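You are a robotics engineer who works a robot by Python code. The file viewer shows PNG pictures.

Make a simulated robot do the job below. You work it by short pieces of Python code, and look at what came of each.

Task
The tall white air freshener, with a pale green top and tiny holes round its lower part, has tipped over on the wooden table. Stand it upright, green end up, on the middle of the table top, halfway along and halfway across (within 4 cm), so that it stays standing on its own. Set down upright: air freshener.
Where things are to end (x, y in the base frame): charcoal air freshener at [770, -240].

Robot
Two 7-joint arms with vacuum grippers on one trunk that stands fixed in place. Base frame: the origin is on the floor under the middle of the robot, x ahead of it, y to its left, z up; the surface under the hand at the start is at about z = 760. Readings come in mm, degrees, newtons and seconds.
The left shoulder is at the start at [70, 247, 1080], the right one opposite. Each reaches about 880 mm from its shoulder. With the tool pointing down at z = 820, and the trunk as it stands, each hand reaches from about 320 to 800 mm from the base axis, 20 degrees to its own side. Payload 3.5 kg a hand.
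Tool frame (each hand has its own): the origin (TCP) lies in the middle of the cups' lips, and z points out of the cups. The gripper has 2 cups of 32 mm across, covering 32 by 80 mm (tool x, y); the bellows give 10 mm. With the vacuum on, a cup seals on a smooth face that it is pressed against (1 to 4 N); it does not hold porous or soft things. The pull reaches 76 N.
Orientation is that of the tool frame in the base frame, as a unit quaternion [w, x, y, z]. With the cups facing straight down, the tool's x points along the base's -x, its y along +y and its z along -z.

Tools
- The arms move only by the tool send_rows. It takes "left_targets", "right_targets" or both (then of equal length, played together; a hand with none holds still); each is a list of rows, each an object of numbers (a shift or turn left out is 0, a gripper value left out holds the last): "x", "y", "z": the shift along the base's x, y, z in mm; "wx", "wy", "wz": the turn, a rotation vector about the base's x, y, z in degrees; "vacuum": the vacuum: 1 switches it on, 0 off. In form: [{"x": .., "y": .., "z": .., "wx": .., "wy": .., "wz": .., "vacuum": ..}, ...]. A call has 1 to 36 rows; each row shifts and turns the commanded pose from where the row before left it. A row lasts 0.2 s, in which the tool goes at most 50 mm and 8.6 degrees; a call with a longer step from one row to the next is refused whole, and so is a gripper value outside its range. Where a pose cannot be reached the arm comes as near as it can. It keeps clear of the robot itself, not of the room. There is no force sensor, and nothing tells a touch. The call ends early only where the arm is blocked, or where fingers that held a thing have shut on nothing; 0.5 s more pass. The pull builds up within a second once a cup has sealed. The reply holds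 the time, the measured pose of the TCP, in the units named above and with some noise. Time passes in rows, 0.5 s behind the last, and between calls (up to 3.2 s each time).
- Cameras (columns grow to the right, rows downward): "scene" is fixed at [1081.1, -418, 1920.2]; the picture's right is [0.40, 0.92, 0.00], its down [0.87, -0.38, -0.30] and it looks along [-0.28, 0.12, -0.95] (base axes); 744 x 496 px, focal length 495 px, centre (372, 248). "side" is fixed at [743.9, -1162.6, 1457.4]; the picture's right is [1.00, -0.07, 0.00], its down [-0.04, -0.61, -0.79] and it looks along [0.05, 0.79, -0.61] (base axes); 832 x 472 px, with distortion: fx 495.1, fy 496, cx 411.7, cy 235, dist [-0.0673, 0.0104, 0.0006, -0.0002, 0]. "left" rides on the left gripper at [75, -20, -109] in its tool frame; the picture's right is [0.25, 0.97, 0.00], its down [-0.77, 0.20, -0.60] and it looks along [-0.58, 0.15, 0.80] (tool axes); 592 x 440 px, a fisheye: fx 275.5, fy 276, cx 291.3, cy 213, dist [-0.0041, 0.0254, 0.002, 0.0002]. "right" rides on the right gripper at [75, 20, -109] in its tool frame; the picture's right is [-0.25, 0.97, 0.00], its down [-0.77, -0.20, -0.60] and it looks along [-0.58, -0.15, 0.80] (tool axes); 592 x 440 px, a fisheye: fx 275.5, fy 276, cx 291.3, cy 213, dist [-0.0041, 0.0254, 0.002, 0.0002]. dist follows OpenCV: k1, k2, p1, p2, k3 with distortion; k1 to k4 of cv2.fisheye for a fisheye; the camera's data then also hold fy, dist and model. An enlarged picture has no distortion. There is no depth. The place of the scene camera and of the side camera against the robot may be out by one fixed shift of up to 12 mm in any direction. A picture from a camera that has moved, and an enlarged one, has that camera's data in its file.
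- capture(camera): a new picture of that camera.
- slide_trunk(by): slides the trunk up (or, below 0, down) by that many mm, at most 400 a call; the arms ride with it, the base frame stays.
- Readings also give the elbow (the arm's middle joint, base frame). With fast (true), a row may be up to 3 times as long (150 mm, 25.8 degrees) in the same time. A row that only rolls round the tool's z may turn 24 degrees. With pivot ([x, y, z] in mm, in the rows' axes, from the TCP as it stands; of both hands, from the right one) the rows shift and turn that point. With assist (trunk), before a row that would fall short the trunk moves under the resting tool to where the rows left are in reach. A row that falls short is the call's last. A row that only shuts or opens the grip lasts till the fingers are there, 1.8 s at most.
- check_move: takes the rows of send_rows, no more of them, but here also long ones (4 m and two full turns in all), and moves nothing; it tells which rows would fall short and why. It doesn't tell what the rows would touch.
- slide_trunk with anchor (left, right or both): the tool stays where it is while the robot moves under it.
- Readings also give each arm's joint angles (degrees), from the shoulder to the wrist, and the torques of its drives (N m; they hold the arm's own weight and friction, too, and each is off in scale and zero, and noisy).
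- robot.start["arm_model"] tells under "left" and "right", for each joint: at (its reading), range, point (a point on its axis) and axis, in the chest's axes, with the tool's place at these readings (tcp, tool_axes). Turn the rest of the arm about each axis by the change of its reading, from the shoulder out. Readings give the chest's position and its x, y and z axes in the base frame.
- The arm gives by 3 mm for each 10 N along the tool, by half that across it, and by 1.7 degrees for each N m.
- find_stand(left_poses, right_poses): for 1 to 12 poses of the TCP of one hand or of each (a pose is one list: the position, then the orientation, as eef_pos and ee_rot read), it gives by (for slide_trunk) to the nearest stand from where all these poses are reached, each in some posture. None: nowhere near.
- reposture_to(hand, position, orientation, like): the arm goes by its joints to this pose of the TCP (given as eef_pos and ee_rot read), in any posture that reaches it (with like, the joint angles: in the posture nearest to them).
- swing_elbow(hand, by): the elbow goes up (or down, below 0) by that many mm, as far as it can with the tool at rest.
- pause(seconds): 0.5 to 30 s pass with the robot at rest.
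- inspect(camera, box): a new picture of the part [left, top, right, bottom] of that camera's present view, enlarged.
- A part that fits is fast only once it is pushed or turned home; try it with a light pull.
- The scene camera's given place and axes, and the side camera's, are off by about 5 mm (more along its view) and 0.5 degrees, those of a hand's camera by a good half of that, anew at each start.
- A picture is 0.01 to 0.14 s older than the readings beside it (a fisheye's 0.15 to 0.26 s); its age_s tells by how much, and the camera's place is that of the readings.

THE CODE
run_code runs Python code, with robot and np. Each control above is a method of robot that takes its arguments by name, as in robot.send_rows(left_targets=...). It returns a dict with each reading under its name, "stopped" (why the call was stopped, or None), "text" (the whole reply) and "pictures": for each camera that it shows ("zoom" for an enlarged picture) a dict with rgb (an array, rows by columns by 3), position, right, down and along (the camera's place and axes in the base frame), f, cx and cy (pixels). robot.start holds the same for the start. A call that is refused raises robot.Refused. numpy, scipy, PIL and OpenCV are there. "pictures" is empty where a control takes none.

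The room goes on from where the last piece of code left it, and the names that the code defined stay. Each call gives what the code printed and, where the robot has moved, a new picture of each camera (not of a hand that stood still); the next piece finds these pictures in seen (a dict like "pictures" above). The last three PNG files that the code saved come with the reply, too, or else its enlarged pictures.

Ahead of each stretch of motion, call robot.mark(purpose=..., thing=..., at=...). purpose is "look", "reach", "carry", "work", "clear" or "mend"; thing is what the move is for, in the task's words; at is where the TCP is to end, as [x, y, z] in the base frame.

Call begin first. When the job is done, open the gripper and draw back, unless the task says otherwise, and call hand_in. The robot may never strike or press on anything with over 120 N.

Request:
begin()

```text
The code runs in /workdir/runs/start0.
time_s: 0.0
left_eef_pos: [526.1, 54.5, 1079.9]
left_ee_rot: [0.0, 0.0, 1.0, 0.0]
left_joint angles: [150.9, -2.3, 37.1, 88.6, 34.4, -61.9, 3.1]
left_joint torques: [15.52, 5.87, 2.39, -7.77, 0.1, -0.07, -0.03]
left_elbow: [267.4, 216.3, 1378.4]
right_eef_pos: [484.6, -410.2, 1030.7]
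right_ee_rot: [0.0, 0.0, 1.0, 0.0]
right_joint angles: [160.9, 12.8, -13.5, 105.4, 11.9, -52.2, -26.5]
right_joint torques: [16.81, -7.17, -0.14, -5.9, -0.25, 0.26, -0.03]
right_elbow: [211.0, -335.1, 1395.9]
trunk travel left (down, up): [-575.0, 265.0]
chest position: [0.4, -0.4, 1078.4]
chest axes: [[1.0, -0.0002, -0.0001], [0.0002, 1.0, 0.0001], [0.0001, -0.0001, 1.0]]
at 0 s; pictures: scene, right, left, side
```

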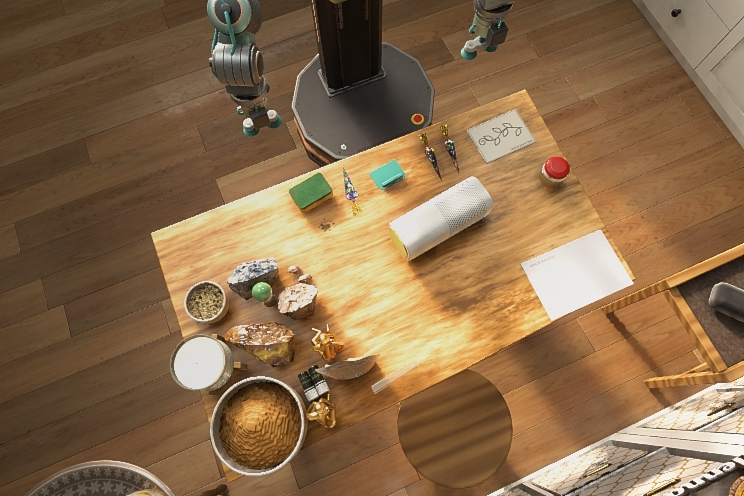

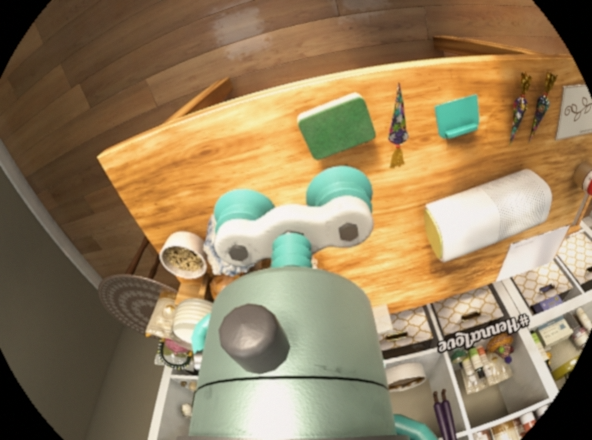

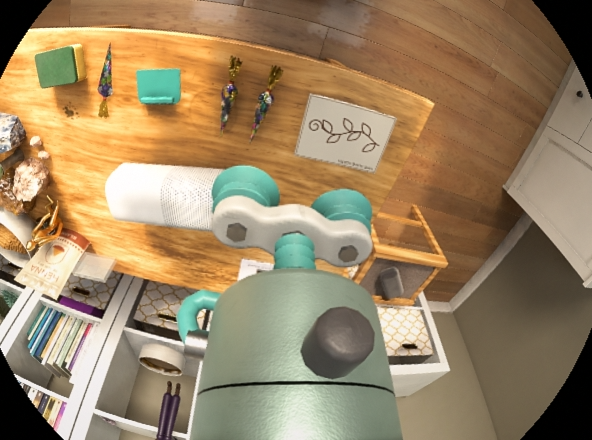

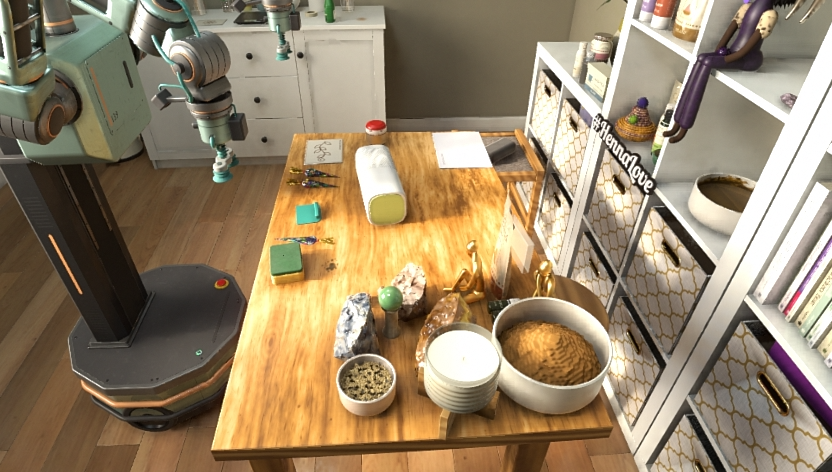

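```python
import json
print(robot.start.keys())
print(json.dumps(robot.start['arm_model'],default=lambda o:np.array(o).tolist()))
for k,p in robot.start['pictures'].items():
    print(k,{a:b for a,b in p.items() if a!='rgb'})
z1=robot.inspect(camera='scene',box=[370,160,520,280])
z2=robot.inspect(camera='side',box=[320,130,440,240])
z3=robot.inspect(camera='right',box=[410,150,570,280])
for z in (z1,z2,z3): print({a:b for a,b in z['pictures']['zoom'].items() if a!='rgb'}, z['pictures']['zoom']['rgb'].shape)
```

```text
dict_keys(['stopped', 'text', 'time_s', 'left_eef_pos', 'left_ee_rot', 'left_joint angles', 'left_joint torques', 'left_elbow', 'right_eef_pos', 'right_ee_rot', 'right_joint angles', 'right_joint torques', 'right_elbow', 'trunk travel left (down, up)', 'chest position', 'chest axes', 'pictures', 'arm_model'])
{"left": {"at": [150.86, -2.31, 37.11, 88.64, 34.37, -61.91, 3.13], "range": [[-66.0, 170.0], [-23.0, 147.0], [-147.0, 147.0], [2.0, 144.0], [-84.0, 84.0], [-115.0, 115.0], [-172.0, 172.0]], "point": [[69.8, 174.3, 0.1], [69.8, 246.8, 0.1], [122.0, 242.5, 93.6], [264.9, 213.8, 299.1], [457.7, 58.4, 227.1], [526.2, 54.6, 190.5], [526.2, 54.6, 135.5]], "axis": [[0.0, -1.0, 0.0001], [-0.8735, 0.0001, 0.4868], [-0.4864, 0.0401, -0.8728], [0.5427, 0.7968, -0.2658], [0.4699, -0.0258, 0.8823], [-0.0548, -0.9985, 0.0], [-0.0003, 0.0001, 1.0]], "slides": [false, false, false, false, false, false, false], "tcp": [526.3, 54.6, 0.5], "tool_axes": [[-1.0, 0.0003, -0.0003], [0.0003, 1.0, -0.0001], [0.0003, -0.0001, -1.0]]}, "right": {"at": [160.86, 12.78, -13.48, 105.41, 11.95, -52.23, -26.53], "range": [[-66.0, 170.0], [-23.0, 147.0], [-147.0, 147.0], [2.0, 144.0], [-84.0, 84.0], [-115.0, 115.0], [-172.0, 172.0]], "point": [[69.8, -174.1, 0.1], [69.8, -246.6, 0.1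], [104.1, -270.3, 98.9], [212.1, -332.6, 317.8], [430.0, -382.2, 189.0], [484.9, -409.7, 141.4], [484.9, -409.7, 86.4]], "axis": [[0.0, -1.0, 0.0001], [0.9447, 0.0, -0.3278], [0.3197, -0.2211, 0.9214], [0.2908, 0.9483, 0.1267], [-0.5479, 0.2736, -0.7905], [-0.4469, -0.8946, 0.0001], [0.0001, -0.0001, -1.0]], "slides": [false, false, false, false, false, false, false], "tcp": [484.9, -409.7, -48.6], "tool_axes": [[-1.0, 0.0003, -0.0001], [0.0003, 1.0, -0.0001], [0.0001, -0.0001, -1.0]]}}
scene {'position': array([1081.1, -418. , 1920.2]), 'right': array([0.3987, 0.9171, 0.    ]), 'down': array([ 0.8745, -0.3802, -0.3012]), 'along': array([-0.2762,  0.1201, -0.9536]), 'f': 495.3, 'cx': 372.0, 'cy': 248.0, 'age_s': 0.07}
right {'position': array([ 410.8, -390.2, 1139.5]), 'right': array([ 2.536e-01,  9.673e-01, -2.000e-04]), 'down': array([ 0.7709, -0.202 ,  0.6041]), 'along': array([ 0.5843, -0.1534, -0.7969]), 'f': 275.5, 'cx': 291.3, 'cy': 213.0, 'fy': 276.0, 'dist': array([-0.0041,  0.0254,  0.002 ,  0.0002]), 'model': 'fisheye', 'age_s': 0.208}
left {'position': array([ 452.2,   32.4, 1190.3]), 'right': array([-0.2515,  0.9678,  0.0012]), 'down': array([0.7703, 0.1994, 0.6056]), 'along': array([ 0.5859,  0.1533, -0.7957]), 'f': 275.5, 'cx': 291.3, 'cy': 213.0, 'fy': 276.0, 'dist': array([-0.0041,  0.0254,  0.002 ,  0.0002]), 'model': 'fisheye', 'age_s': 0.21}
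side {'position': array([  743.9, -1162.6,  1457.4]), 'right': array([ 0.9977, -0.0685,  0.    ]), 'down': array([-0.0418, -0.6082, -0.7927]), 'along': array([ 0.0543,  0.7908, -0.6096]), 'f': 495.1, 'cx': 411.7, 'cy': 235.0, 'fy': 496.0, 'dist': array([-0.0673,  0.0104,  0.0006, -0.0002,  0.    ]), 'model': 'radial', 'age_s': 0.1}
{'position': array([1081.1, -418. , 1920.2]), 'right': array([0.3987, 0.9171, 0.    ]), 'down': array([ 0.8745, -0.3802, -0.3012]), 'along': array([-0.2762,  0.1201, -0.9536]), 'f': 2047.1, 'cx': 70.3, 'cy': 363.7, 'age_s': 0.07} (496, 744, 3)
{'position': array([  743.9, -1162.6,  1457.4]), 'right': array([ 0.9977, -0.0685,  0.    ]), 'down': array([-0.0418, -0.6082, -0.7927]), 'along': array([ 0.0543,  0.7908, -0.6096]), 'f': 2122.8, 'cx': 552.8, 'cy': 451.9, 'age_s': 0.1} (474, 832, 3)
{'position': array([ 410.8, -390.2, 1139.5]), 'right': array([ 2.536e-01,  9.673e-01, -2.000e-04]), 'down': array([ 0.7709, -0.202 ,  0.6041]), 'along': array([ 0.5843, -0.1534, -0.7969]), 'f': 535.6, 'cx': -246.3, 'cy': 289.6, 'age_s': 0.208} (592, 592, 3)
at 0 s; pictures: 002_zoom.png, 003_zoom.png, 004_zoom.png
```

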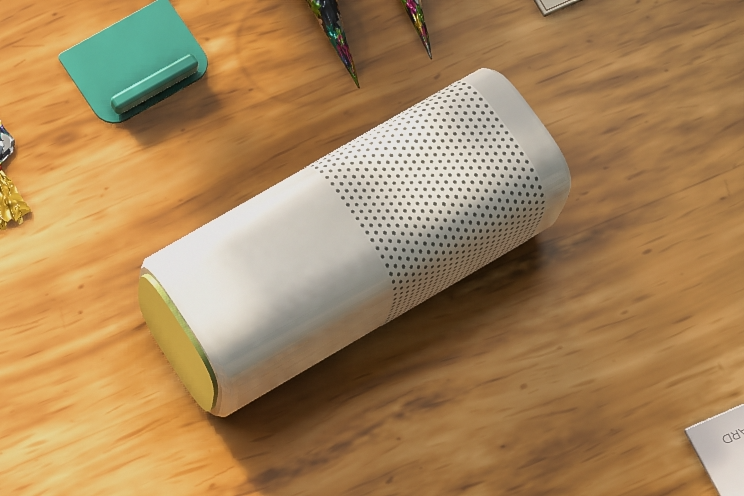

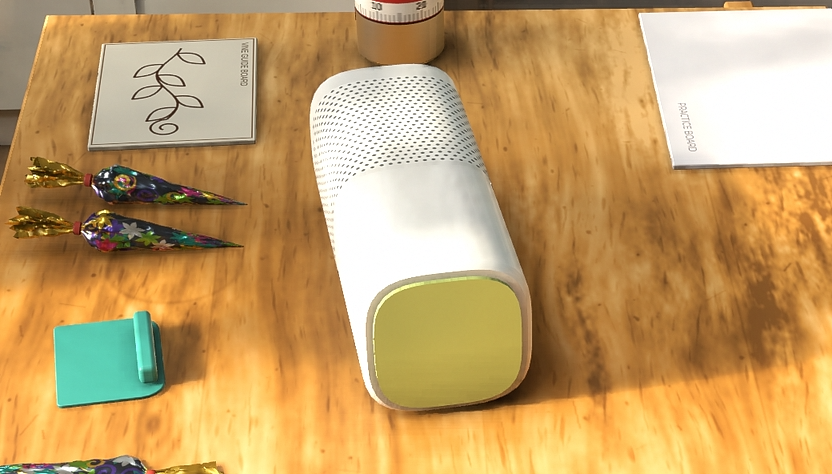

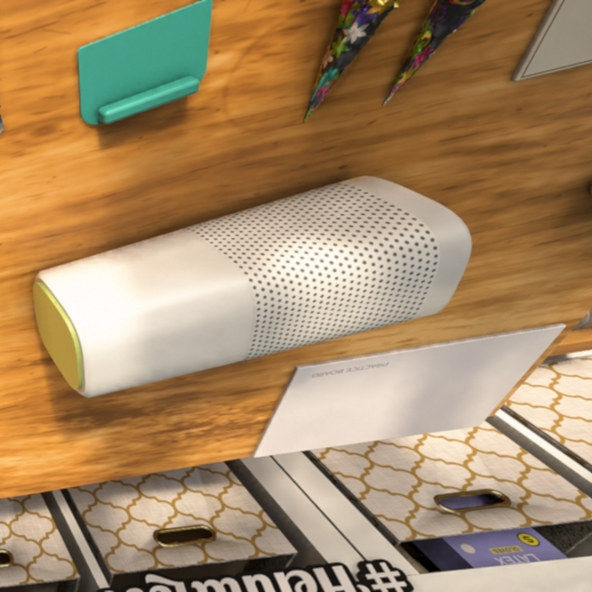

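```python
import cv2
from PIL import Image, ImageDraw
from scipy.spatial.transform import Rotation as R
from scipy.optimize import least_squares
S=robot.start['pictures']
def camR(c): 
    M=np.array([c['right'],c['down'],c['along']]);u,_,v=np.linalg.svd(M);return u@v
def K(c): return np.array([[c['f'],0,c['cx']],[0,c.get('fy',c['f']),c['cy']],[0,0,1.]])
def ray(c,u,v):
    p=np.array([[[u,v]]],float)
    if c.get('model')=='fisheye': n=cv2.fisheye.undistortPoints(p,K(c),np.array(c['dist']))[0,0]
    elif c.get('model')=='radial': n=cv2.undistortPoints(p,K(c),np.array(c['dist']))[0,0]
    else: n=np.array([(u-c['cx'])/c['f'],(v-c['cy'])/c['f']])
    d=camR(c).T@np.array([n[0],n[1],1]);return np.array(c['position']),d/np.linalg.norm(d)
def proj(c,P):
    P=np.atleast_2d(np.array(P,float));X=(P-c['position'])@camR(c).T
    if c.get('model')=='fisheye': return cv2.fisheye.projectPoints(X[None],np.zeros(3),np.zeros(3),K(c),np.array(c['dist']))[0][0]
    if c.get('model')=='radial': return cv2.projectPoints(X,np.zeros(3),np.zeros(3),K(c),np.array(c['dist']))[0][:,0]
    return X[:,:2]/X[:,2:]*c['f']+[c['cx'],c['cy']]
def onz(c,u,v,z):
    o,d=ray(c,u,v);return o+d*(z-o[2])/d[2]
def tri(*obs):
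    A=np.zeros((3,3));b=np.zeros(3);rs=[ray(*o) for o in obs]
    for o,d in rs:
        M=np.eye(3)-np.outer(d,d);A+=M;b+=M@o
    P=np.linalg.solve(A,b)
    return P.round(1),[round(float(np.linalg.norm(np.cross(P-o,d))),1) for o,d in rs]
Z1,Z2,Z3=[z['pictures']['zoom'] for z in (z1,z2,z3)]
print('corner near-right',tri((S['scene'],151,233),(S['side'],212,451),(S['right'],97,157)))
print('corner near-left',tri((S['scene'],525,90),(S['side'],294,134),(S['left'],435,103)))
print('far-left',onz(S['scene'],636,281,760),onz(S['side'],483,131,760))
print('far-right',onz(S['scene'],228,482,760),onz(S['side'],612,427,760))
print('cone tips',tri((Z1,359,88),(Z2,245,246),(Z3,304,122)),tri((Z1,431,58),(Z2,247,204),(Z3,384,105)))
print('board corner',tri((Z1,685,428),(Z2,672,165),(Z3,297,367)))
z4=robot.inspect(camera='left',box=[90,130,250,260]);Z4=z4['pictures']['zoom']
z5=robot.inspect(camera='side',box=[380,170,580,330]);Z5=z5['pictures']['zoom']
z6=robot.inspect(camera='scene',box=[220,230,500,420]);Z6=z6['pictures']['zoom']
```

```text
corner near-right (array([ 480. , -764.1,  757.5]), [9.0, 8.9, 2.9])
corner near-left (array([480.1, 298.8, 751.4]), [10.9, 13.0, 2.5])
far-left [1074.6307881   277.40002326  760.        ] [1070.78859854  269.77193515  760.        ]
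far-right [1103.35913026 -763.30020043  760.        ] [1083.96213747 -767.88039086  760.        ]
cone tips (array([642. , -36.4, 756.7]), [8.4, 11.5, 4.3]) (array([641.7,  13.6, 757.2]), [8.5, 12.1, 4.7])
board corner (array([917. ,  41.5, 760. ]), [9.0, 12.4, 5.7])
at 0 s; pictures: 005_zoom.png, 006_zoom.png, 007_zoom.png
```

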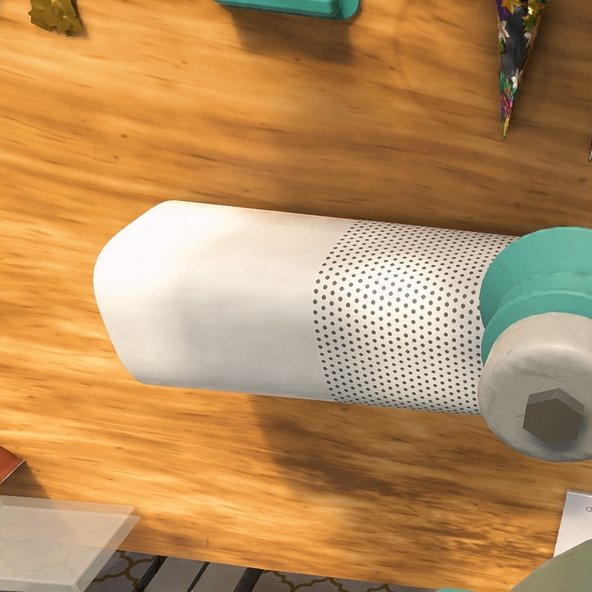

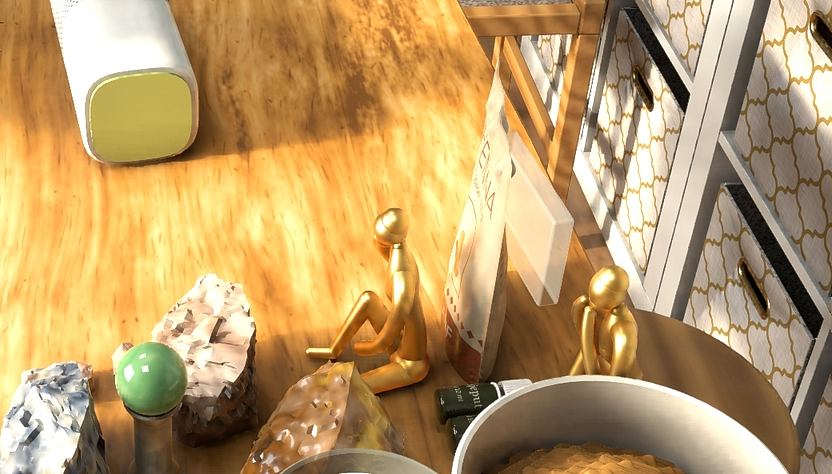

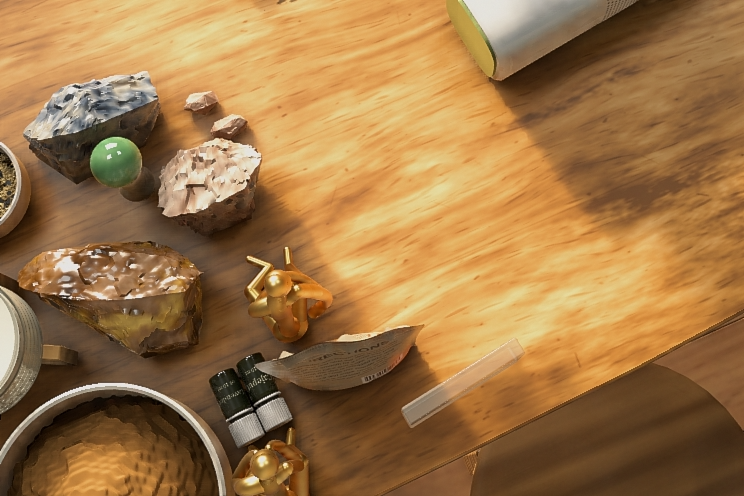

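```python
def zoom(cam,box): return robot.inspect(camera=cam,box=box)['pictures']['zoom']
A1=zoom('scene',[330,80,550,227]);A2=zoom('side',[250,120,450,270]);A3=zoom('left',[90,30,290,230])
```

```text
at 0 s; pictures: 008_zoom.png, 009_zoom.png, 010_zoom.png
```

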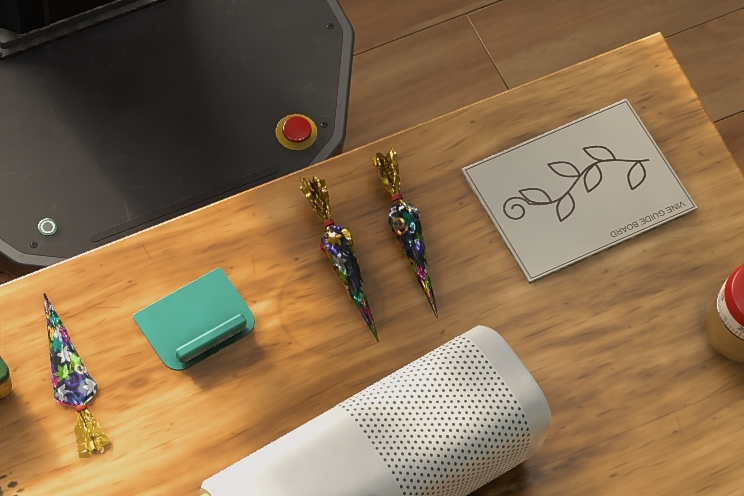

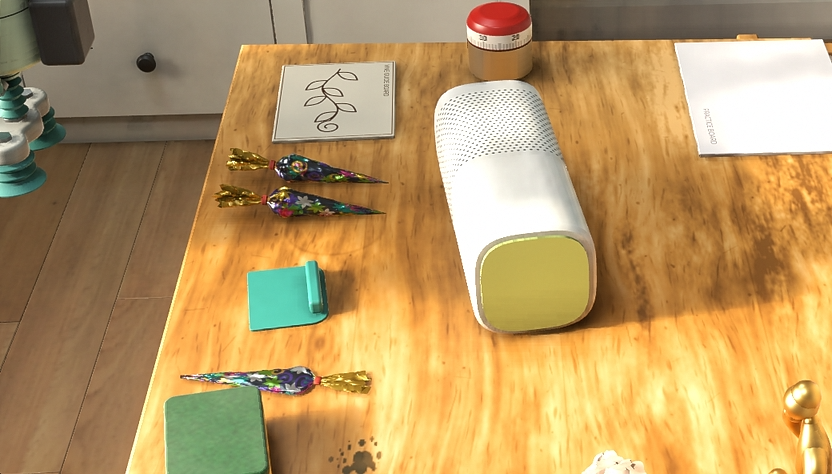

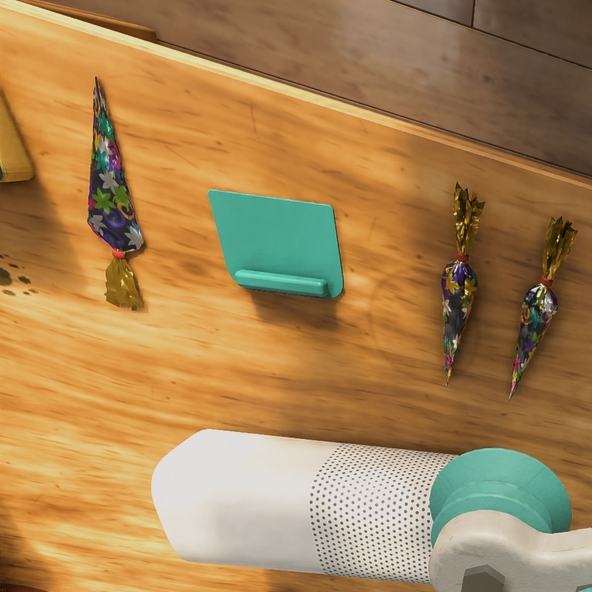

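```python
A4=zoom('left',[280,50,450,220]);A5=zoom('right',[370,50,570,200]);A6=zoom('right',[80,110,240,290])
```

```text
at 0 s; pictures: 011_zoom.png, 012_zoom.png, 013_zoom.png
```

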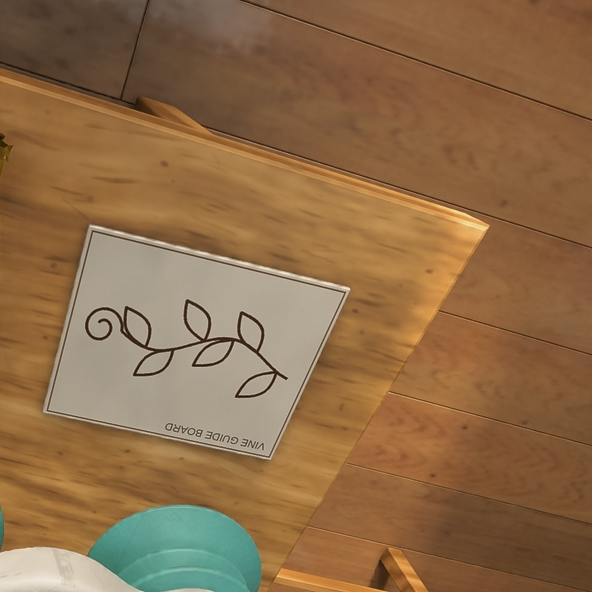

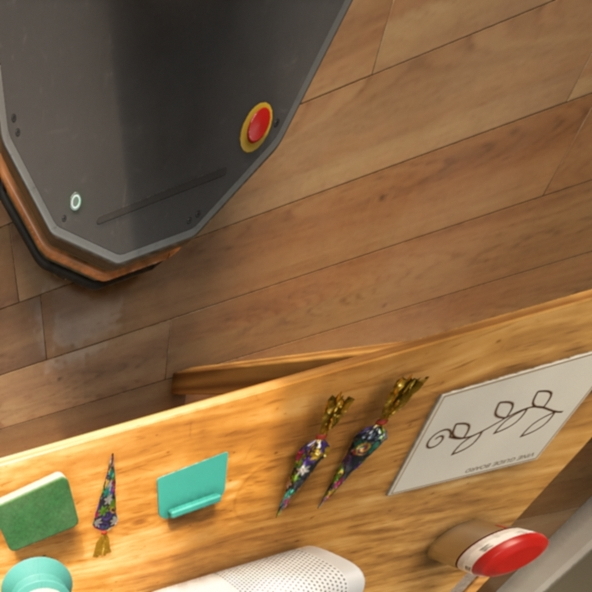

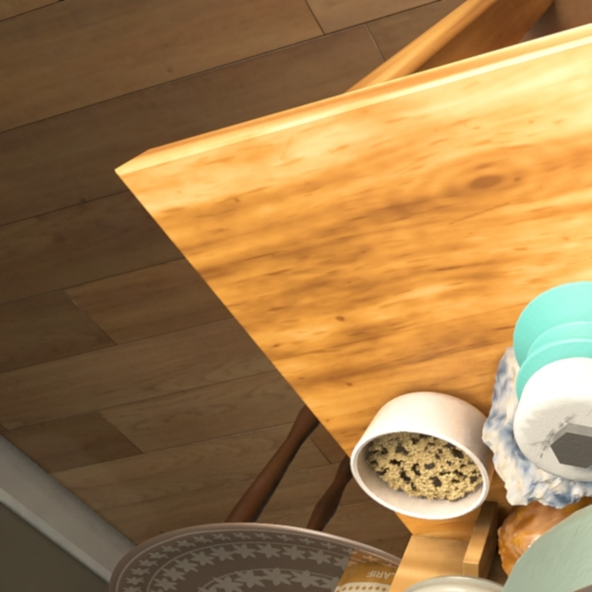

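```python
A7=zoom('scene',[130,200,340,340]);A8=zoom('side',[190,270,450,470]);A9=zoom('side',[500,360,640,460])
```

```text
at 0 s; pictures: 014_zoom.png, 015_zoom.png, 016_zoom.png
```

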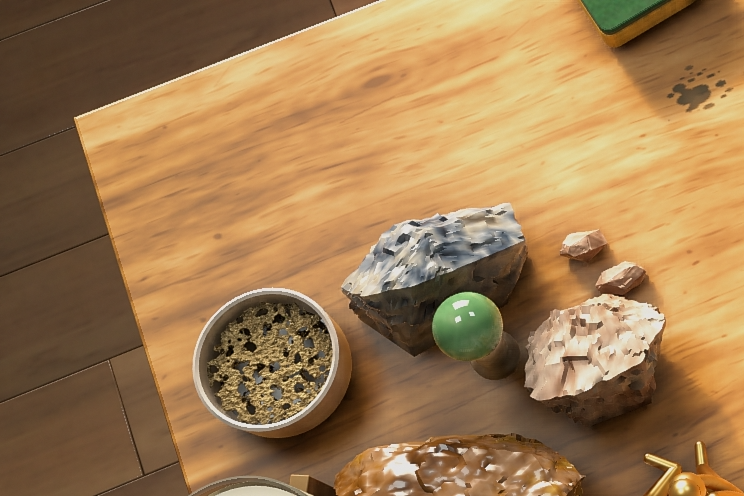

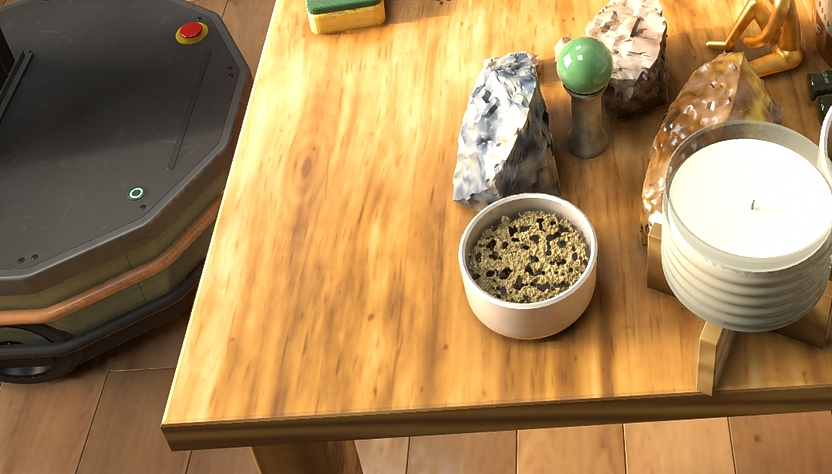

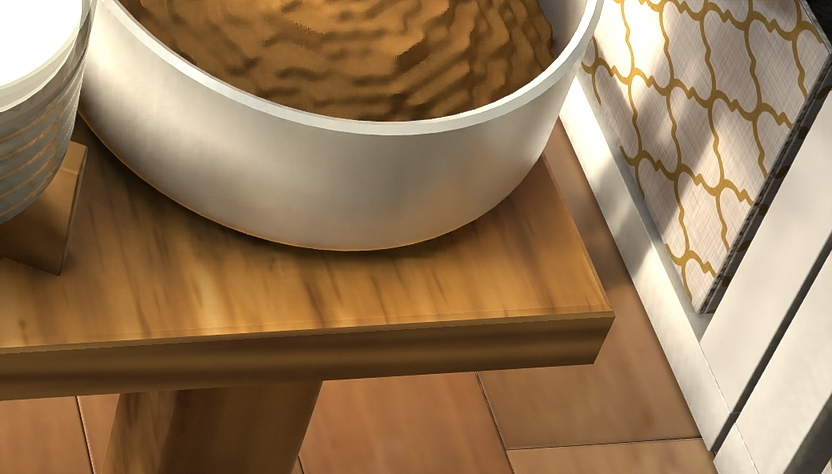

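```python
B1=zoom('scene',[200,80,324,163]);B2=zoom('side',[160,115,299,194]);B3=zoom('scene',[420,0,544,83])
for B,h in ((B1,'right'),(B2,'right'),(B3,'left')):
    t=np.array(robot.start[h+'_eef_pos'])
    print(proj(B,[t+[0,-24,0],t+[0,24,0]]))
def ov(c,polys,name,col=(255,0,0),scale=1):
    im=Image.fromarray(np.array(c['rgb']).astype(np.uint8)).resize((int(c['rgb'].shape[1]*scale),int(c['rgb'].shape[0]*scale)),Image.LANCZOS);d=ImageDraw.Draw(im)
    for P in polys:
        q=(proj(c,P)+.5)*scale-.5
        d.line([tuple(x) for x in q],fill=col,width=1)
    im.save(name)
th=np.linspace(0,2*np.pi,49)
circ=np.c_[np.cos(th),np.sin(th),0*th]
for i,(B,h) in enumerate(((B1,'right'),(B2,'right'),(B3,'left'))):
    t=np.array(robot.start[h+'_eef_pos'])
    ov(B,[t+[0,s*24,0]+16*circ for s in (-1,1)],f'b{i}.png')
```

```text
[[289.55409841 279.23166795]
 [421.88410681 230.21984285]]
[[411.73577317 382.7305861 ]
 [448.20415172 300.02859844]]
[[272.40414563 299.87988213]
 [397.69550287 253.3431865 ]]
at 0 s; pictures: b0.png, b1.png, b2.png
```

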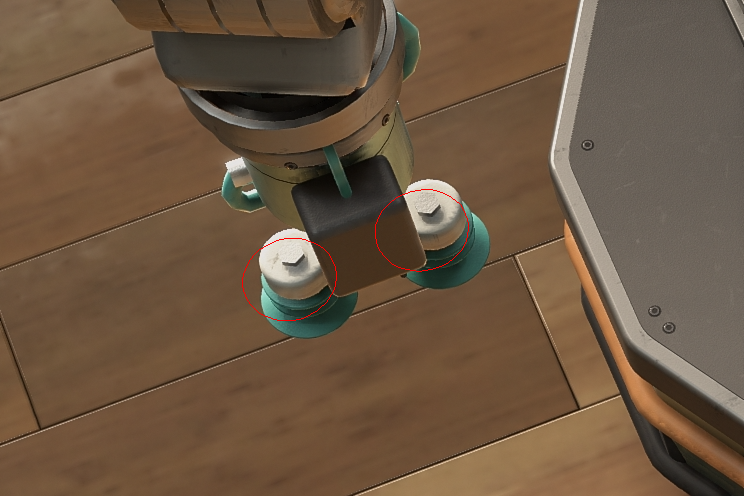

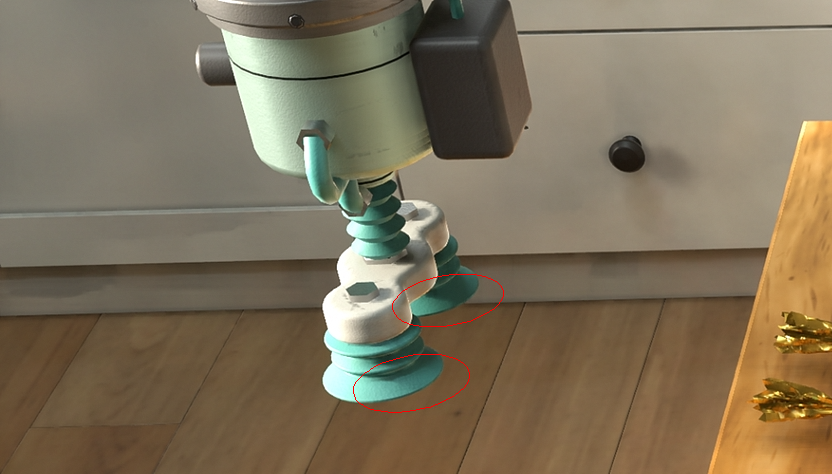

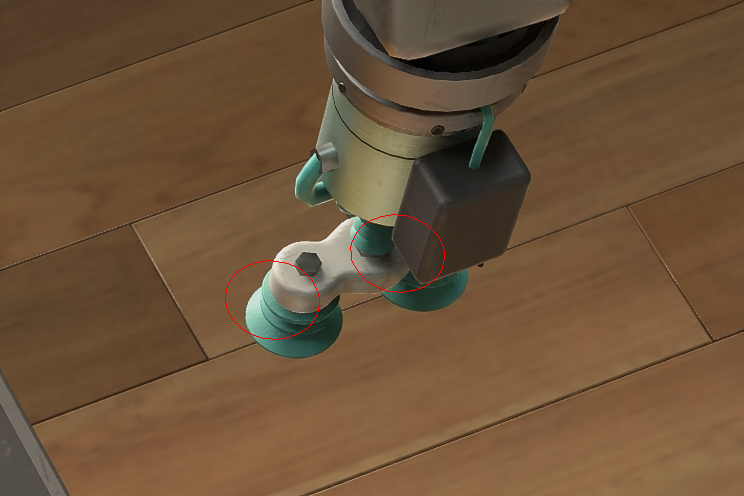

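```python
tl=np.array(robot.start['left_eef_pos']);tr=np.array(robot.start['right_eef_pos'])
camof={}
for n,cs in dict(scene=[S['scene'],Z1,Z6,A1,A7,B1,B3],side=[S['side'],Z2,Z5,A2,A8,A9,B2],left=[S['left'],Z4,A3,A4],right=[S['right'],Z3,A5,A6]).items():
    for c in cs: c['name']=n
known=[(tr+[0,-24,0],B1,309,296.3),(tr+[0,24,0],B1,442,248.2),(tr+[0,-24,0],B2,383.2,373.2),(tr+[0,24,0],B2,422.5,289),(tl+[0,-24,0],B3,294.4,318.4),(tl+[0,24,0],B3,420,272)]
LM=dict(c1=[(Z1,359,88),(Z2,245,246),(A3,447,386),(Z3,304,122)],c2=[(Z1,431,58),(Z2,247,204),(A3,510,399),(Z3,384,105)],
c3=[(A1,45,293),(A2,180,377),(A3,96,76),(A5,113,453)],
v1=[(A1,462,167),(A2,273,140),(A4,89,226),(A5,442,394)],v2=[(A1,626,98),(A2,283,65),(A4,350,288)],
v3=[(A1,697,208),(A2,395,61),(A4,270,459),(A5,536,458)],v4=[(A1,530,281),(A2,394,136),(A4,43,412),(A5,388,494)],
tnl=[(A1,660,32),(A2,241,44),(A4,489,227)],tnr=[(A7,74,118),(A8,161,426),(A6,115,170)],
card=[(A1,133,315),(A2,250,330),(A3,208,190),(A5,157,479)],pb=[(Z1,685,428),(Z2,672,165),(Z3,297,367),(Z4,567,490)],
ball=[(A7,467,326),(A8,585,65)],es=[(A1,297,127),(A8,192,29),(A5,261,123)],led=[(A1,47,227),(A8,136,193),(A5,76,201)],
head1=[(Z6,278,283),(Z5,392,226)],head2=[(Z6,264,464),(Z5,609,286)])
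names=['scene','side','left','right']
def corr(c,x):
    i=names.index(c['name']);p=x[6*i:6*i+6];c=dict(c)
    Rm=R.from_rotvec(np.radians(p[3:])).as_matrix()
    c['position']=np.array(c['position'])+p[:3]+(x[24:27] if i<2 else 0)
    for k in('right','down','along'):c[k]=Rm@np.array(c[k])
    return c
def res(x):
    r=[]
    for P,c,u,v in known: r+=list((proj(corr(c,x),P)[0]-[u,v])/c['f']*np.linalg.norm(P-c['position'])/0.8)
    for j,(k,obs) in enumerate(LM.items()):
        P=x[27+3*j:30+3*j]
        for c,u,v in obs: r+=list((proj(corr(c,x),P)[0]-[u,v])/(1.2 if 'head' not in k else 3))
    for i in range(4):
        s=1 if i<2 else .55
        r+=list(x[6*i:6*i+3]/(4*s))+list(x[6*i+3:6*i+6]/(.4*s))
    r+=list(x[24:27]/6)
    return np.array(r)
x0=np.r_[np.zeros(27),np.concatenate([tri(*o)[0] for o in LM.values()])]
sol=least_squares(res,x0,loss='soft_l1');X=sol.x
print(X[:24].reshape(4,6).round(2),X[24:27].round(1),np.sqrt(np.mean(sol.fun**2)),abs(sol.fun).max())
for j,k in enumerate(LM):print(k,X[27+3*j:30+3*j].round(1))
C=lambda c:corr(c,X)
```

```text
[[-1.59 -1.59 -0.43  0.    0.43  0.12]
 [ 1.48  0.93 -0.66  0.12 -0.52 -0.12]
 [-1.3  -0.05 -1.74 -0.05  0.12  0.04]
 [-3.03  0.44  0.37  0.19 -0.04  0.09]] [-0.2 -1.3 -2.7] 0.4279105183854087 1.7072050064835291
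c1 [640.8 -39.3 760.2]
c2 [640.2  10.8 760.4]
c3 [ 502.3 -257.2  761.5]
v1 [534.   84.  764.1]
v2 [528.4 233.4 763.8]
v3 [637.6 236.9 763.5]
v4 [642.4  88.  763.6]
tnl [481.6 291.5 759. ]
tnr [ 479.5 -764.9  757.4]
card [ 546.5 -202.4  761.5]
pb [914.8  38.1 764. ]
ball [ 757.8 -550.2  848.1]
es [174.3 156.7 262.9]
led [ 173.9 -151.3  254.9]
head1 [ 912.7 -460.5  883.5]
head2 [1035.  -521.   879.7]
at 0 s; pictures: none, as the robot has not moved
```

```python
print('far right',onz(C(A9),615,316,758),'far left',onz(C(S['scene']),636,281,759),onz(C(A2),811,39,759))
from scipy.spatial import ConvexHull
def sect(a,b,n,N=96):
    t=np.linspace(0,2*np.pi,N+1)
    return np.c_[a*np.sign(np.cos(t))*abs(np.cos(t))**(2/n),b*np.sign(np.sin(t))*abs(np.sin(t))**(2/n)]
def frame(p):
    yaw=np.radians(p[3]);ax=np.array([-np.sin(yaw),np.cos(yaw),0]);sx=np.array([np.cos(yaw),np.sin(yaw),0]);return np.array(p[:3]),sx,ax
def ring(p,s,da=0):
    o,sx,ax=frame(p);q=sect(p[5]-da,p[6]-da,p[7])
    return o+s*ax+q[:,:1]*sx+q[:,1:]*np.array([0,0,1.])
sil={0:(Z1,[(146,259),(200,229),(311,167),(400,116),(477,70),(490,69),(505,78),(540,121),(562,156),(571,184),(566,203),(552,226),(500,258),(386,325),(300,373),(230,414)]),
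1:(Z2,[(310,110),(320,85),(345,70),(400,64),(432,65),(450,78),(490,177),(525,272),(532,320),(529,370),(510,393),(460,406),(400,411),(375,400),(362,368),(335,250),(316,170)]),
2:(Z3,[(42,270),(187,227),(355,178),(375,177),(420,192),(455,212),(471,240),(466,268),(450,298),(432,313),(247,360),(92,397)]),
3:(Z4,[(170,200),(260,210),(355,219),(500,235),(130,222),(100,252),(93,280),(100,315),(118,355),(142,382),(240,392),(330,401),(470,413)])}
def sd(poly,q):
    h=ConvexHull(poly);return (np.array(q)@h.equations[:,:2].T+h.equations[:,2]).max(1)
def r2(p):
    P=np.vstack([ring(p,0,2),ring(p,3),ring(p,p[4]-3),ring(p,p[4],2)])
    return np.concatenate([sd(proj(C(c),P),q) for c,q in sil.values()])
s2=least_squares(r2,[725,-215,800,5,220,42,42,3.5],loss='soft_l1');p=s2.x;print(p.round(2),s2.fun.round(1))
for i,c in enumerate((Z1,Z2,Z4)):
    ov(C(c),[ring(p,0,2),ring(p,p[4]/2),ring(p,p[4],2)],f'b{i}.png',scale=1.5)
```

```text
far right [1095.99385263 -766.59394798  758.        ] far left [1062.83639521  273.32781814  759.        ] [1056.74892284  273.87420151  759.        ]
code8:6: RuntimeWarning: divide by zero encountered in power
  return np.c_[a*np.sign(np.cos(t))*abs(np.cos(t))**(2/n),b*np.sign(np.sin(t))*abs(np.sin(t))**(2/n)]
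code8:6: RuntimeWarning: invalid value encountered in multiply
  return np.c_[a*np.sign(np.cos(t))*abs(np.cos(t))**(2/n),b*np.sign(np.sin(t))*abs(np.sin(t))**(2/n)]
Traceback (most recent call last):
  File "code8", line 21, in <module>
    s2=least_squares(r2,[725,-215,800,5,220,42,42,3.5],loss='soft_l1');p=s2.x;print(p.round(2),s2.fun.round(1))
  File "code8", line 20, in r2
    return np.concatenate([sd(proj(C(c),P),q) for c,q in sil.values()])
                           ~~^^^^^^^^^^^^^^^^
  File "code8", line 17, in sd
    h=ConvexHull(poly);return (np.array(q)@h.equations[:,:2].T+h.equations[:,2]).max(1)
ValueError: Points cannot contain NaN
at 0 s; pictures: none, as the robot has not moved
```

```python
print(tri((C(Z1),178,342),(C(Z2),448,344),(C(Z3),57,336)))
g=tri((C(Z1),178,342),(C(Z2),448,344),(C(Z3),57,336))[0]
s2=least_squares(r2,[g[0],g[1],g[2],8,220,42,42,3.5],loss='soft_l1',bounds=([600,-300,760,-30,150,25,25,2],[900,-100,850,30,300,60,60,8]));p=s2.x;print(p.round(2),s2.fun.round(1))
for i,c in enumerate((Z1,Z2,Z4)):
    ov(C(c),[ring(p,0,2),ring(p,p[4]/2),ring(p,p[4],2)],f'b{i}.png',scale=1.5)
```

```text
(array([ 761.6, -220.3,  807.8]), [0.5, 1.1, 1.0])
[ 761.69 -218.01  807.28    7.66  234.63   47.2    47.1     3.41] [ 0.2 -0.4 -1.3 -0.9  1.   0.1 -0.5  0.  -0.9 -0.5 -0.4  0.6  1.8  2.
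 -0.1 -0.2  1.1  0.8  1.1  0.2  0.7 -1.6  0.2  0.7 -1.4 -0.1 -0.3 -1.
  0.9  0.5 -0.5 -1.2 -1.   0.6  0.4 -0.6 -0.6  1.6  1.4 -0.3  0.2 -0.3
 -1.1  1.   0.5 -0.2 -0.7  0.4 -0.1  0.3  0.3 -0.   0.4 -0.5 -1.2 -0.6
  0.4 -0.1]
at 0 s; pictures: b0.png, b1.png, b2.png
```

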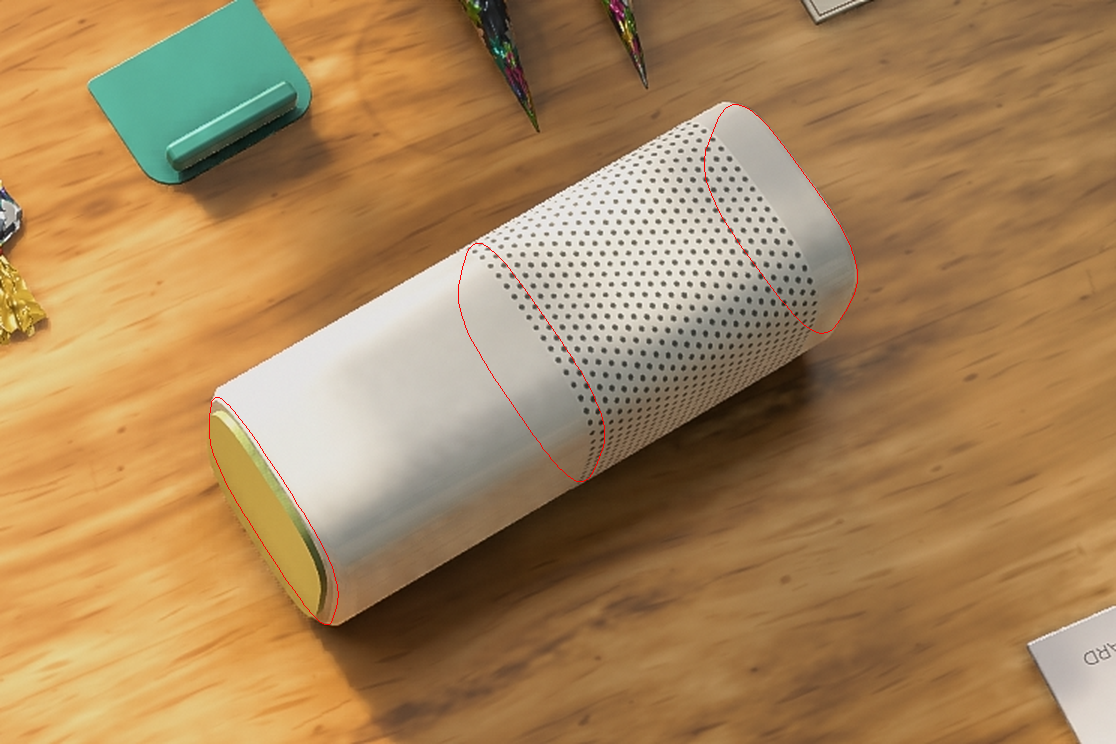

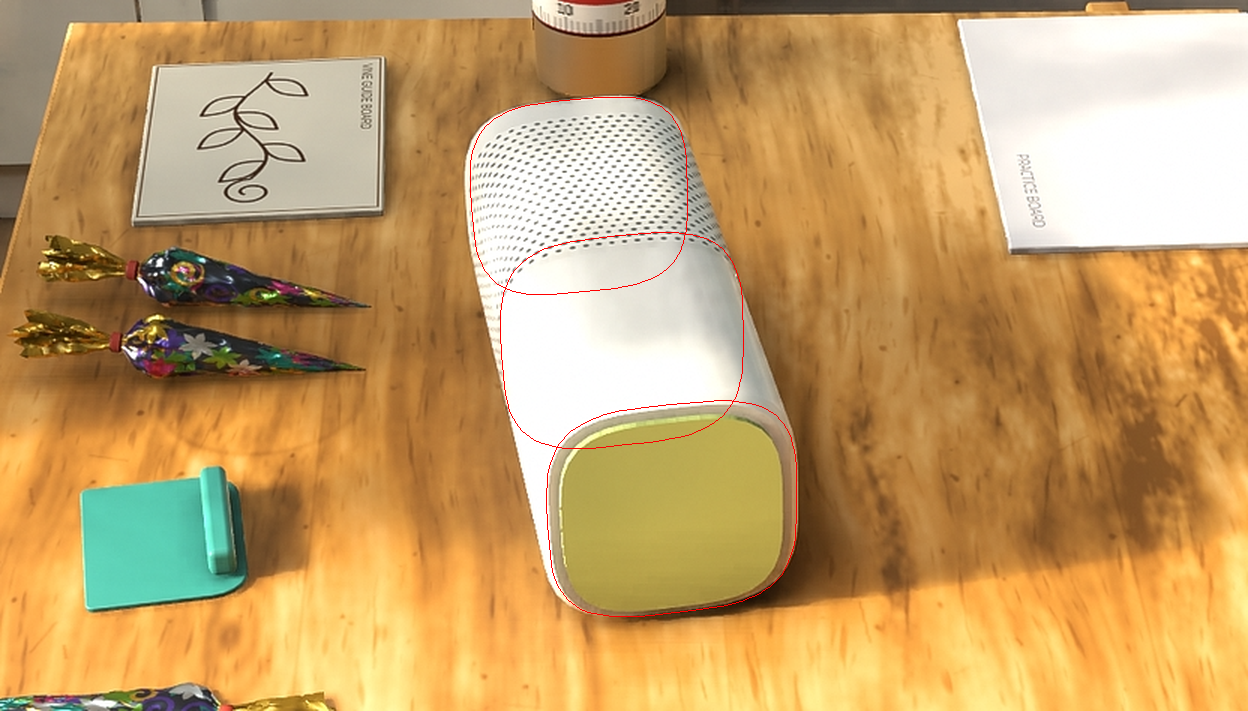

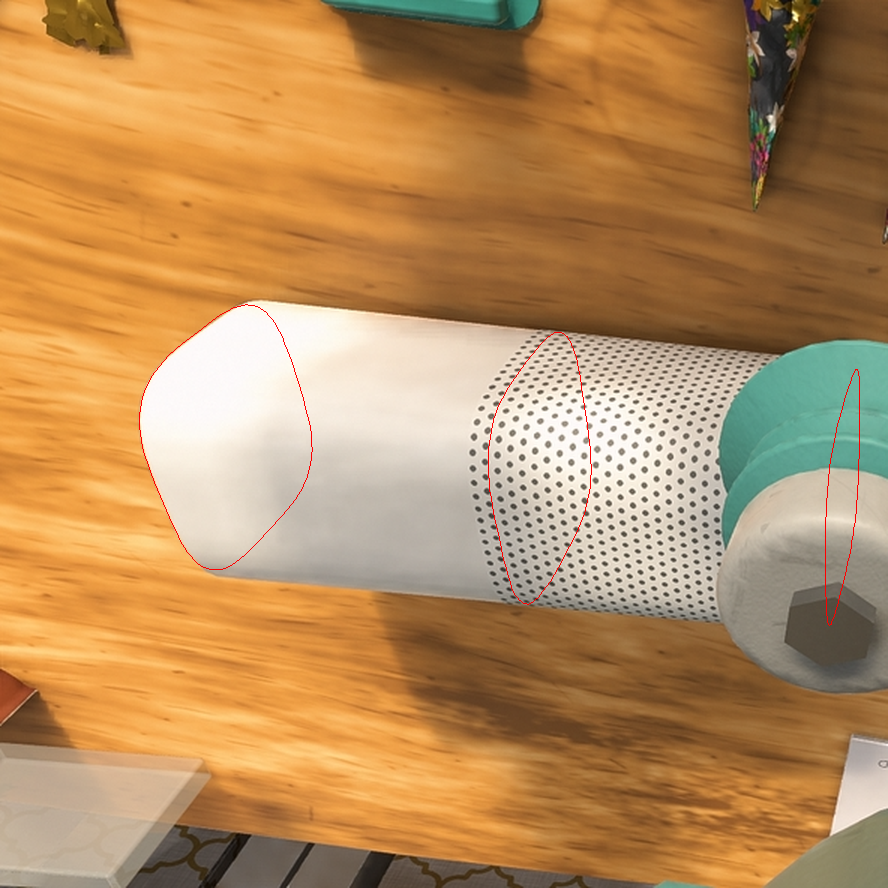

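```python
o,sx,ax=frame(p);L=p[4];H=p[6]
def q_of(Rm): q=R.from_matrix(Rm).as_quat();return [float(q[3]),*map(float,q[:3])]
def R_of(q): return R.from_quat([q[1],q[2],q[3],q[0]]).as_matrix()
Rz=lambda a:R.from_euler('z',a,degrees=True).as_matrix()
Rx=lambda a:R.from_euler('x',a,degrees=True).as_matrix()
Ry=lambda a:R.from_euler('y',a,degrees=True).as_matrix()
R0=np.diag([-1.,1,-1])
sg=64
G=o+sg*ax+[0,0,H];RG=Rz(p[3])@R0;print(G)
def row(P0,R0_,P1,R1):
    d=np.array(P1)-P0;w=np.degrees(R.from_matrix(R1@R0_.T).as_rotvec())
    return dict(x=float(d[0]),y=float(d[1]),z=float(d[2]),wx=float(w[0]),wy=float(w[1]),wz=float(w[2]))
for h in('left','right'):
    print(h,robot.find_stand(**{h+'_poses':[[*map(float,G),*q_of(RG)]]})['text'])
r=robot.check_move(right_targets=[row(tr,R0,G+[0,0,50],RG),dict(z=-50),dict(z=-6)]);print(r)
for phi in (0,-20,-40,-60):
    RF=Rz(90+phi)@Rx(-90)@R0;F=np.array([772,-240,760.2+L-sg])-RF[:,2]*H
    print(phi,F,robot.find_stand(right_poses=[[*map(float,G),*q_of(RG)],[*map(float,F),*q_of(RF)]])['text'],robot.find_stand(right_poses=[[*map(float,F),*q_of(RF)]])['text'])
```

```text
[ 753.15888616 -154.57896002  854.37754546]
left by: None
right by: None
{'stopped': None, 'text': 'every row is in reach', 'every row is in reach': '', 'pictures': {}}
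0 [ 724.89850907 -240.          930.83131055] by: None by: 0.0
-20 [ 727.73907655 -223.89034132  930.83131055] by: None by: 0.0
-40 [ 735.91816461 -209.72374523  930.83131055] by: None by: -100.0
-60 [ 748.44925454 -199.2089123   930.83131055] by: None by: 0.0
at 0 s; pictures: scene, side
```

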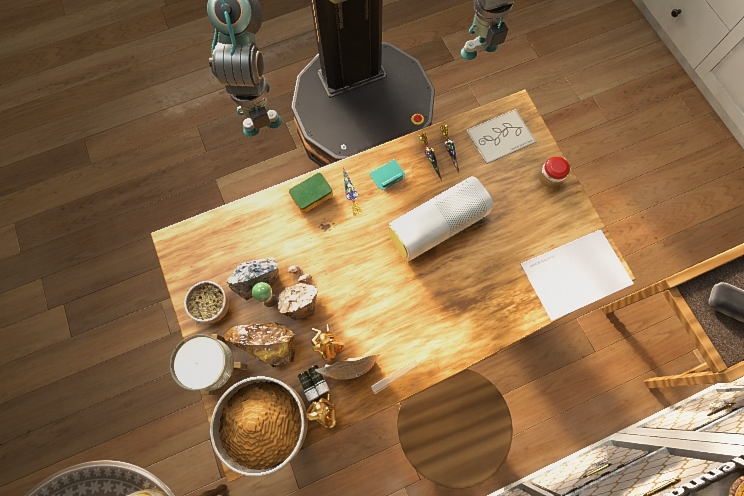

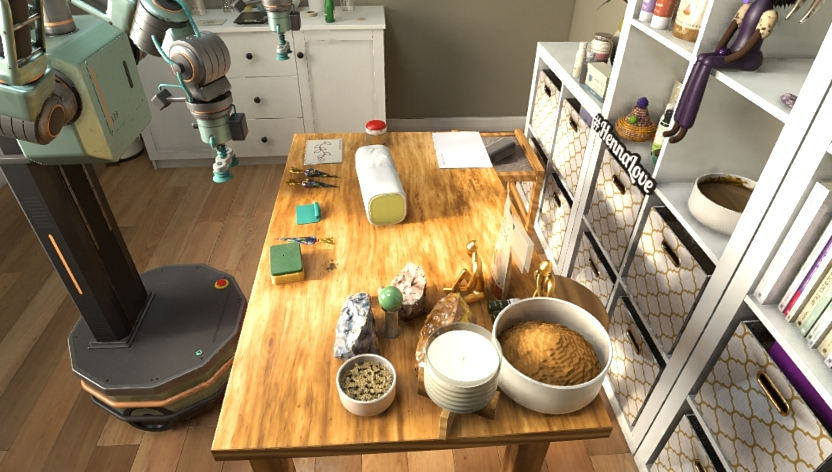

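```python
am=robot.start['arm_model']['right'];chest=np.array(robot.start['chest position'])
def fk(q,pts=False):
    Rm=np.eye(3);t=np.zeros(3);out=[]
    for i in range(7):
        a=np.array(am['axis'][i]);a=a/np.linalg.norm(a);pt=np.array(am['point'][i])
        out.append(Rm@pt+t+chest)
        Ri=R.from_rotvec(a*np.radians(q[i]-am['at'][i])).as_matrix()
        t=Rm@(pt-Ri@pt)+t;Rm=Rm@Ri
    P=Rm@np.array(am['tcp'])+t+chest;T=Rm@np.array(am['tool_axes']).T
    return (P,T,np.array(out)) if pts else (P,T)
rng=np.array(am['range'])
def ik(P,T,q0):
    def f(q):
        a,b=fk(q);return np.r_[a-P,5*np.degrees(R.from_matrix(b@T.T).as_rotvec()),0.01*(q-q0)]
    s=least_squares(f,np.clip(q0,rng[:,0]+.01,rng[:,1]-.01),bounds=(rng[:,0],rng[:,1]));return s.x,np.linalg.norm(s.fun[:6])
q0=np.array(am['at'])
for tilt,off in((0,0),(1,-5),(2,-9),(3,-12)):
  for dz in (60,0):
    T=Rz(p[3])@Ry(-tilt)@R0;P=G+sx*off+[0,0,dz]
    q=q0
    for u in np.linspace(0,1,8)[1:]:
        q,e=ik(tr+(P-tr)*u,R.from_rotvec(R.from_matrix(T@R0.T).as_rotvec()*u).as_matrix()@R0,q)
    print(tilt,off,dz,q.round(0),round(e,2),fk(q,1)[2][3].round(0))
for dx in (0,5,10,15,20,30):
    print(dx,robot.check_move(right_targets=[row(tr,R0,G+[dx,0,50],RG),dict(z=-50),dict(z=-6)])['text'])
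```

```text
0 0 60 [103.  -8.   3.  22.   6. -81.  -5.] 0.01 [ 422. -196. 1128.]
0 0 0 [ 98.  -8.   2.  22.   6. -76.  -5.] 0.01 [ 425. -196. 1095.]
1 -5 60 [108.  -8.   5.  31.   8. -75.  -7.] 0.0 [ 417. -197. 1155.]
1 -5 0 [102.  -8.   4.  31.   8. -70.  -7.] 0.0 [ 422. -197. 1123.]
2 -9 60 [110.  -7.   6.  37.   9. -71.  -7.] 0.0 [ 413. -198. 1172.]
2 -9 0 [105.  -7.   6.  37.   9. -66.  -7.] 0.0 [ 420. -198. 1140.]
3 -12 60 [112.  -7.   7.  41.   9. -68.  -8.] 0.0 [ 410. -200. 1184.]
3 -12 0 [107.  -7.   7.  41.   9. -63.  -8.] 0.0 [ 418. -200. 1152.]
0 every row is in reach
5 every row is in reach
10 right hand would fall short: row 1, 2, 3 (row 1: the arm is stretched; short by 7.0 mm and 0.0 degrees; no clear posture reaches the last pose from here; it does with the tool turned by [24.0, -18.0, 0.0] degrees about the base axes; with assist the robot looks for a place from which the rows are in reach)
15 right hand would fall short: row 1, 2, 3 (row 1: the arm is stretched; short by 13.0 mm and 0.0 degrees; no clear posture reaches the last pose from here; it does with the tool turned by [24.0, -18.0, 0.0] degrees about the base axes; with assist the robot looks for a place from which the rows are in reach)
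20 right hand would fall short: row 1, 2, 3 (row 1: the arm is stretched; short by 20.0 mm and 0.0 degrees; no clear posture reaches the last pose from here; it does with the tool turned by [4.0, -30.0, 0.0] degrees about the base axes; with assist the robot looks for a place from which the rows are in reach)
30 right hand would fall short: row 1, 2, 3 (row 1: the arm is stretched; short by 32.0 mm and 1.0 degrees; no clear posture reaches the last pose from here; it does with the tool turned by [4.0, -30.0, 0.0] degrees about the base axes; with assist the robot looks for a place from which the rows are in reach)
at 0 s; pictures: scene, side
```

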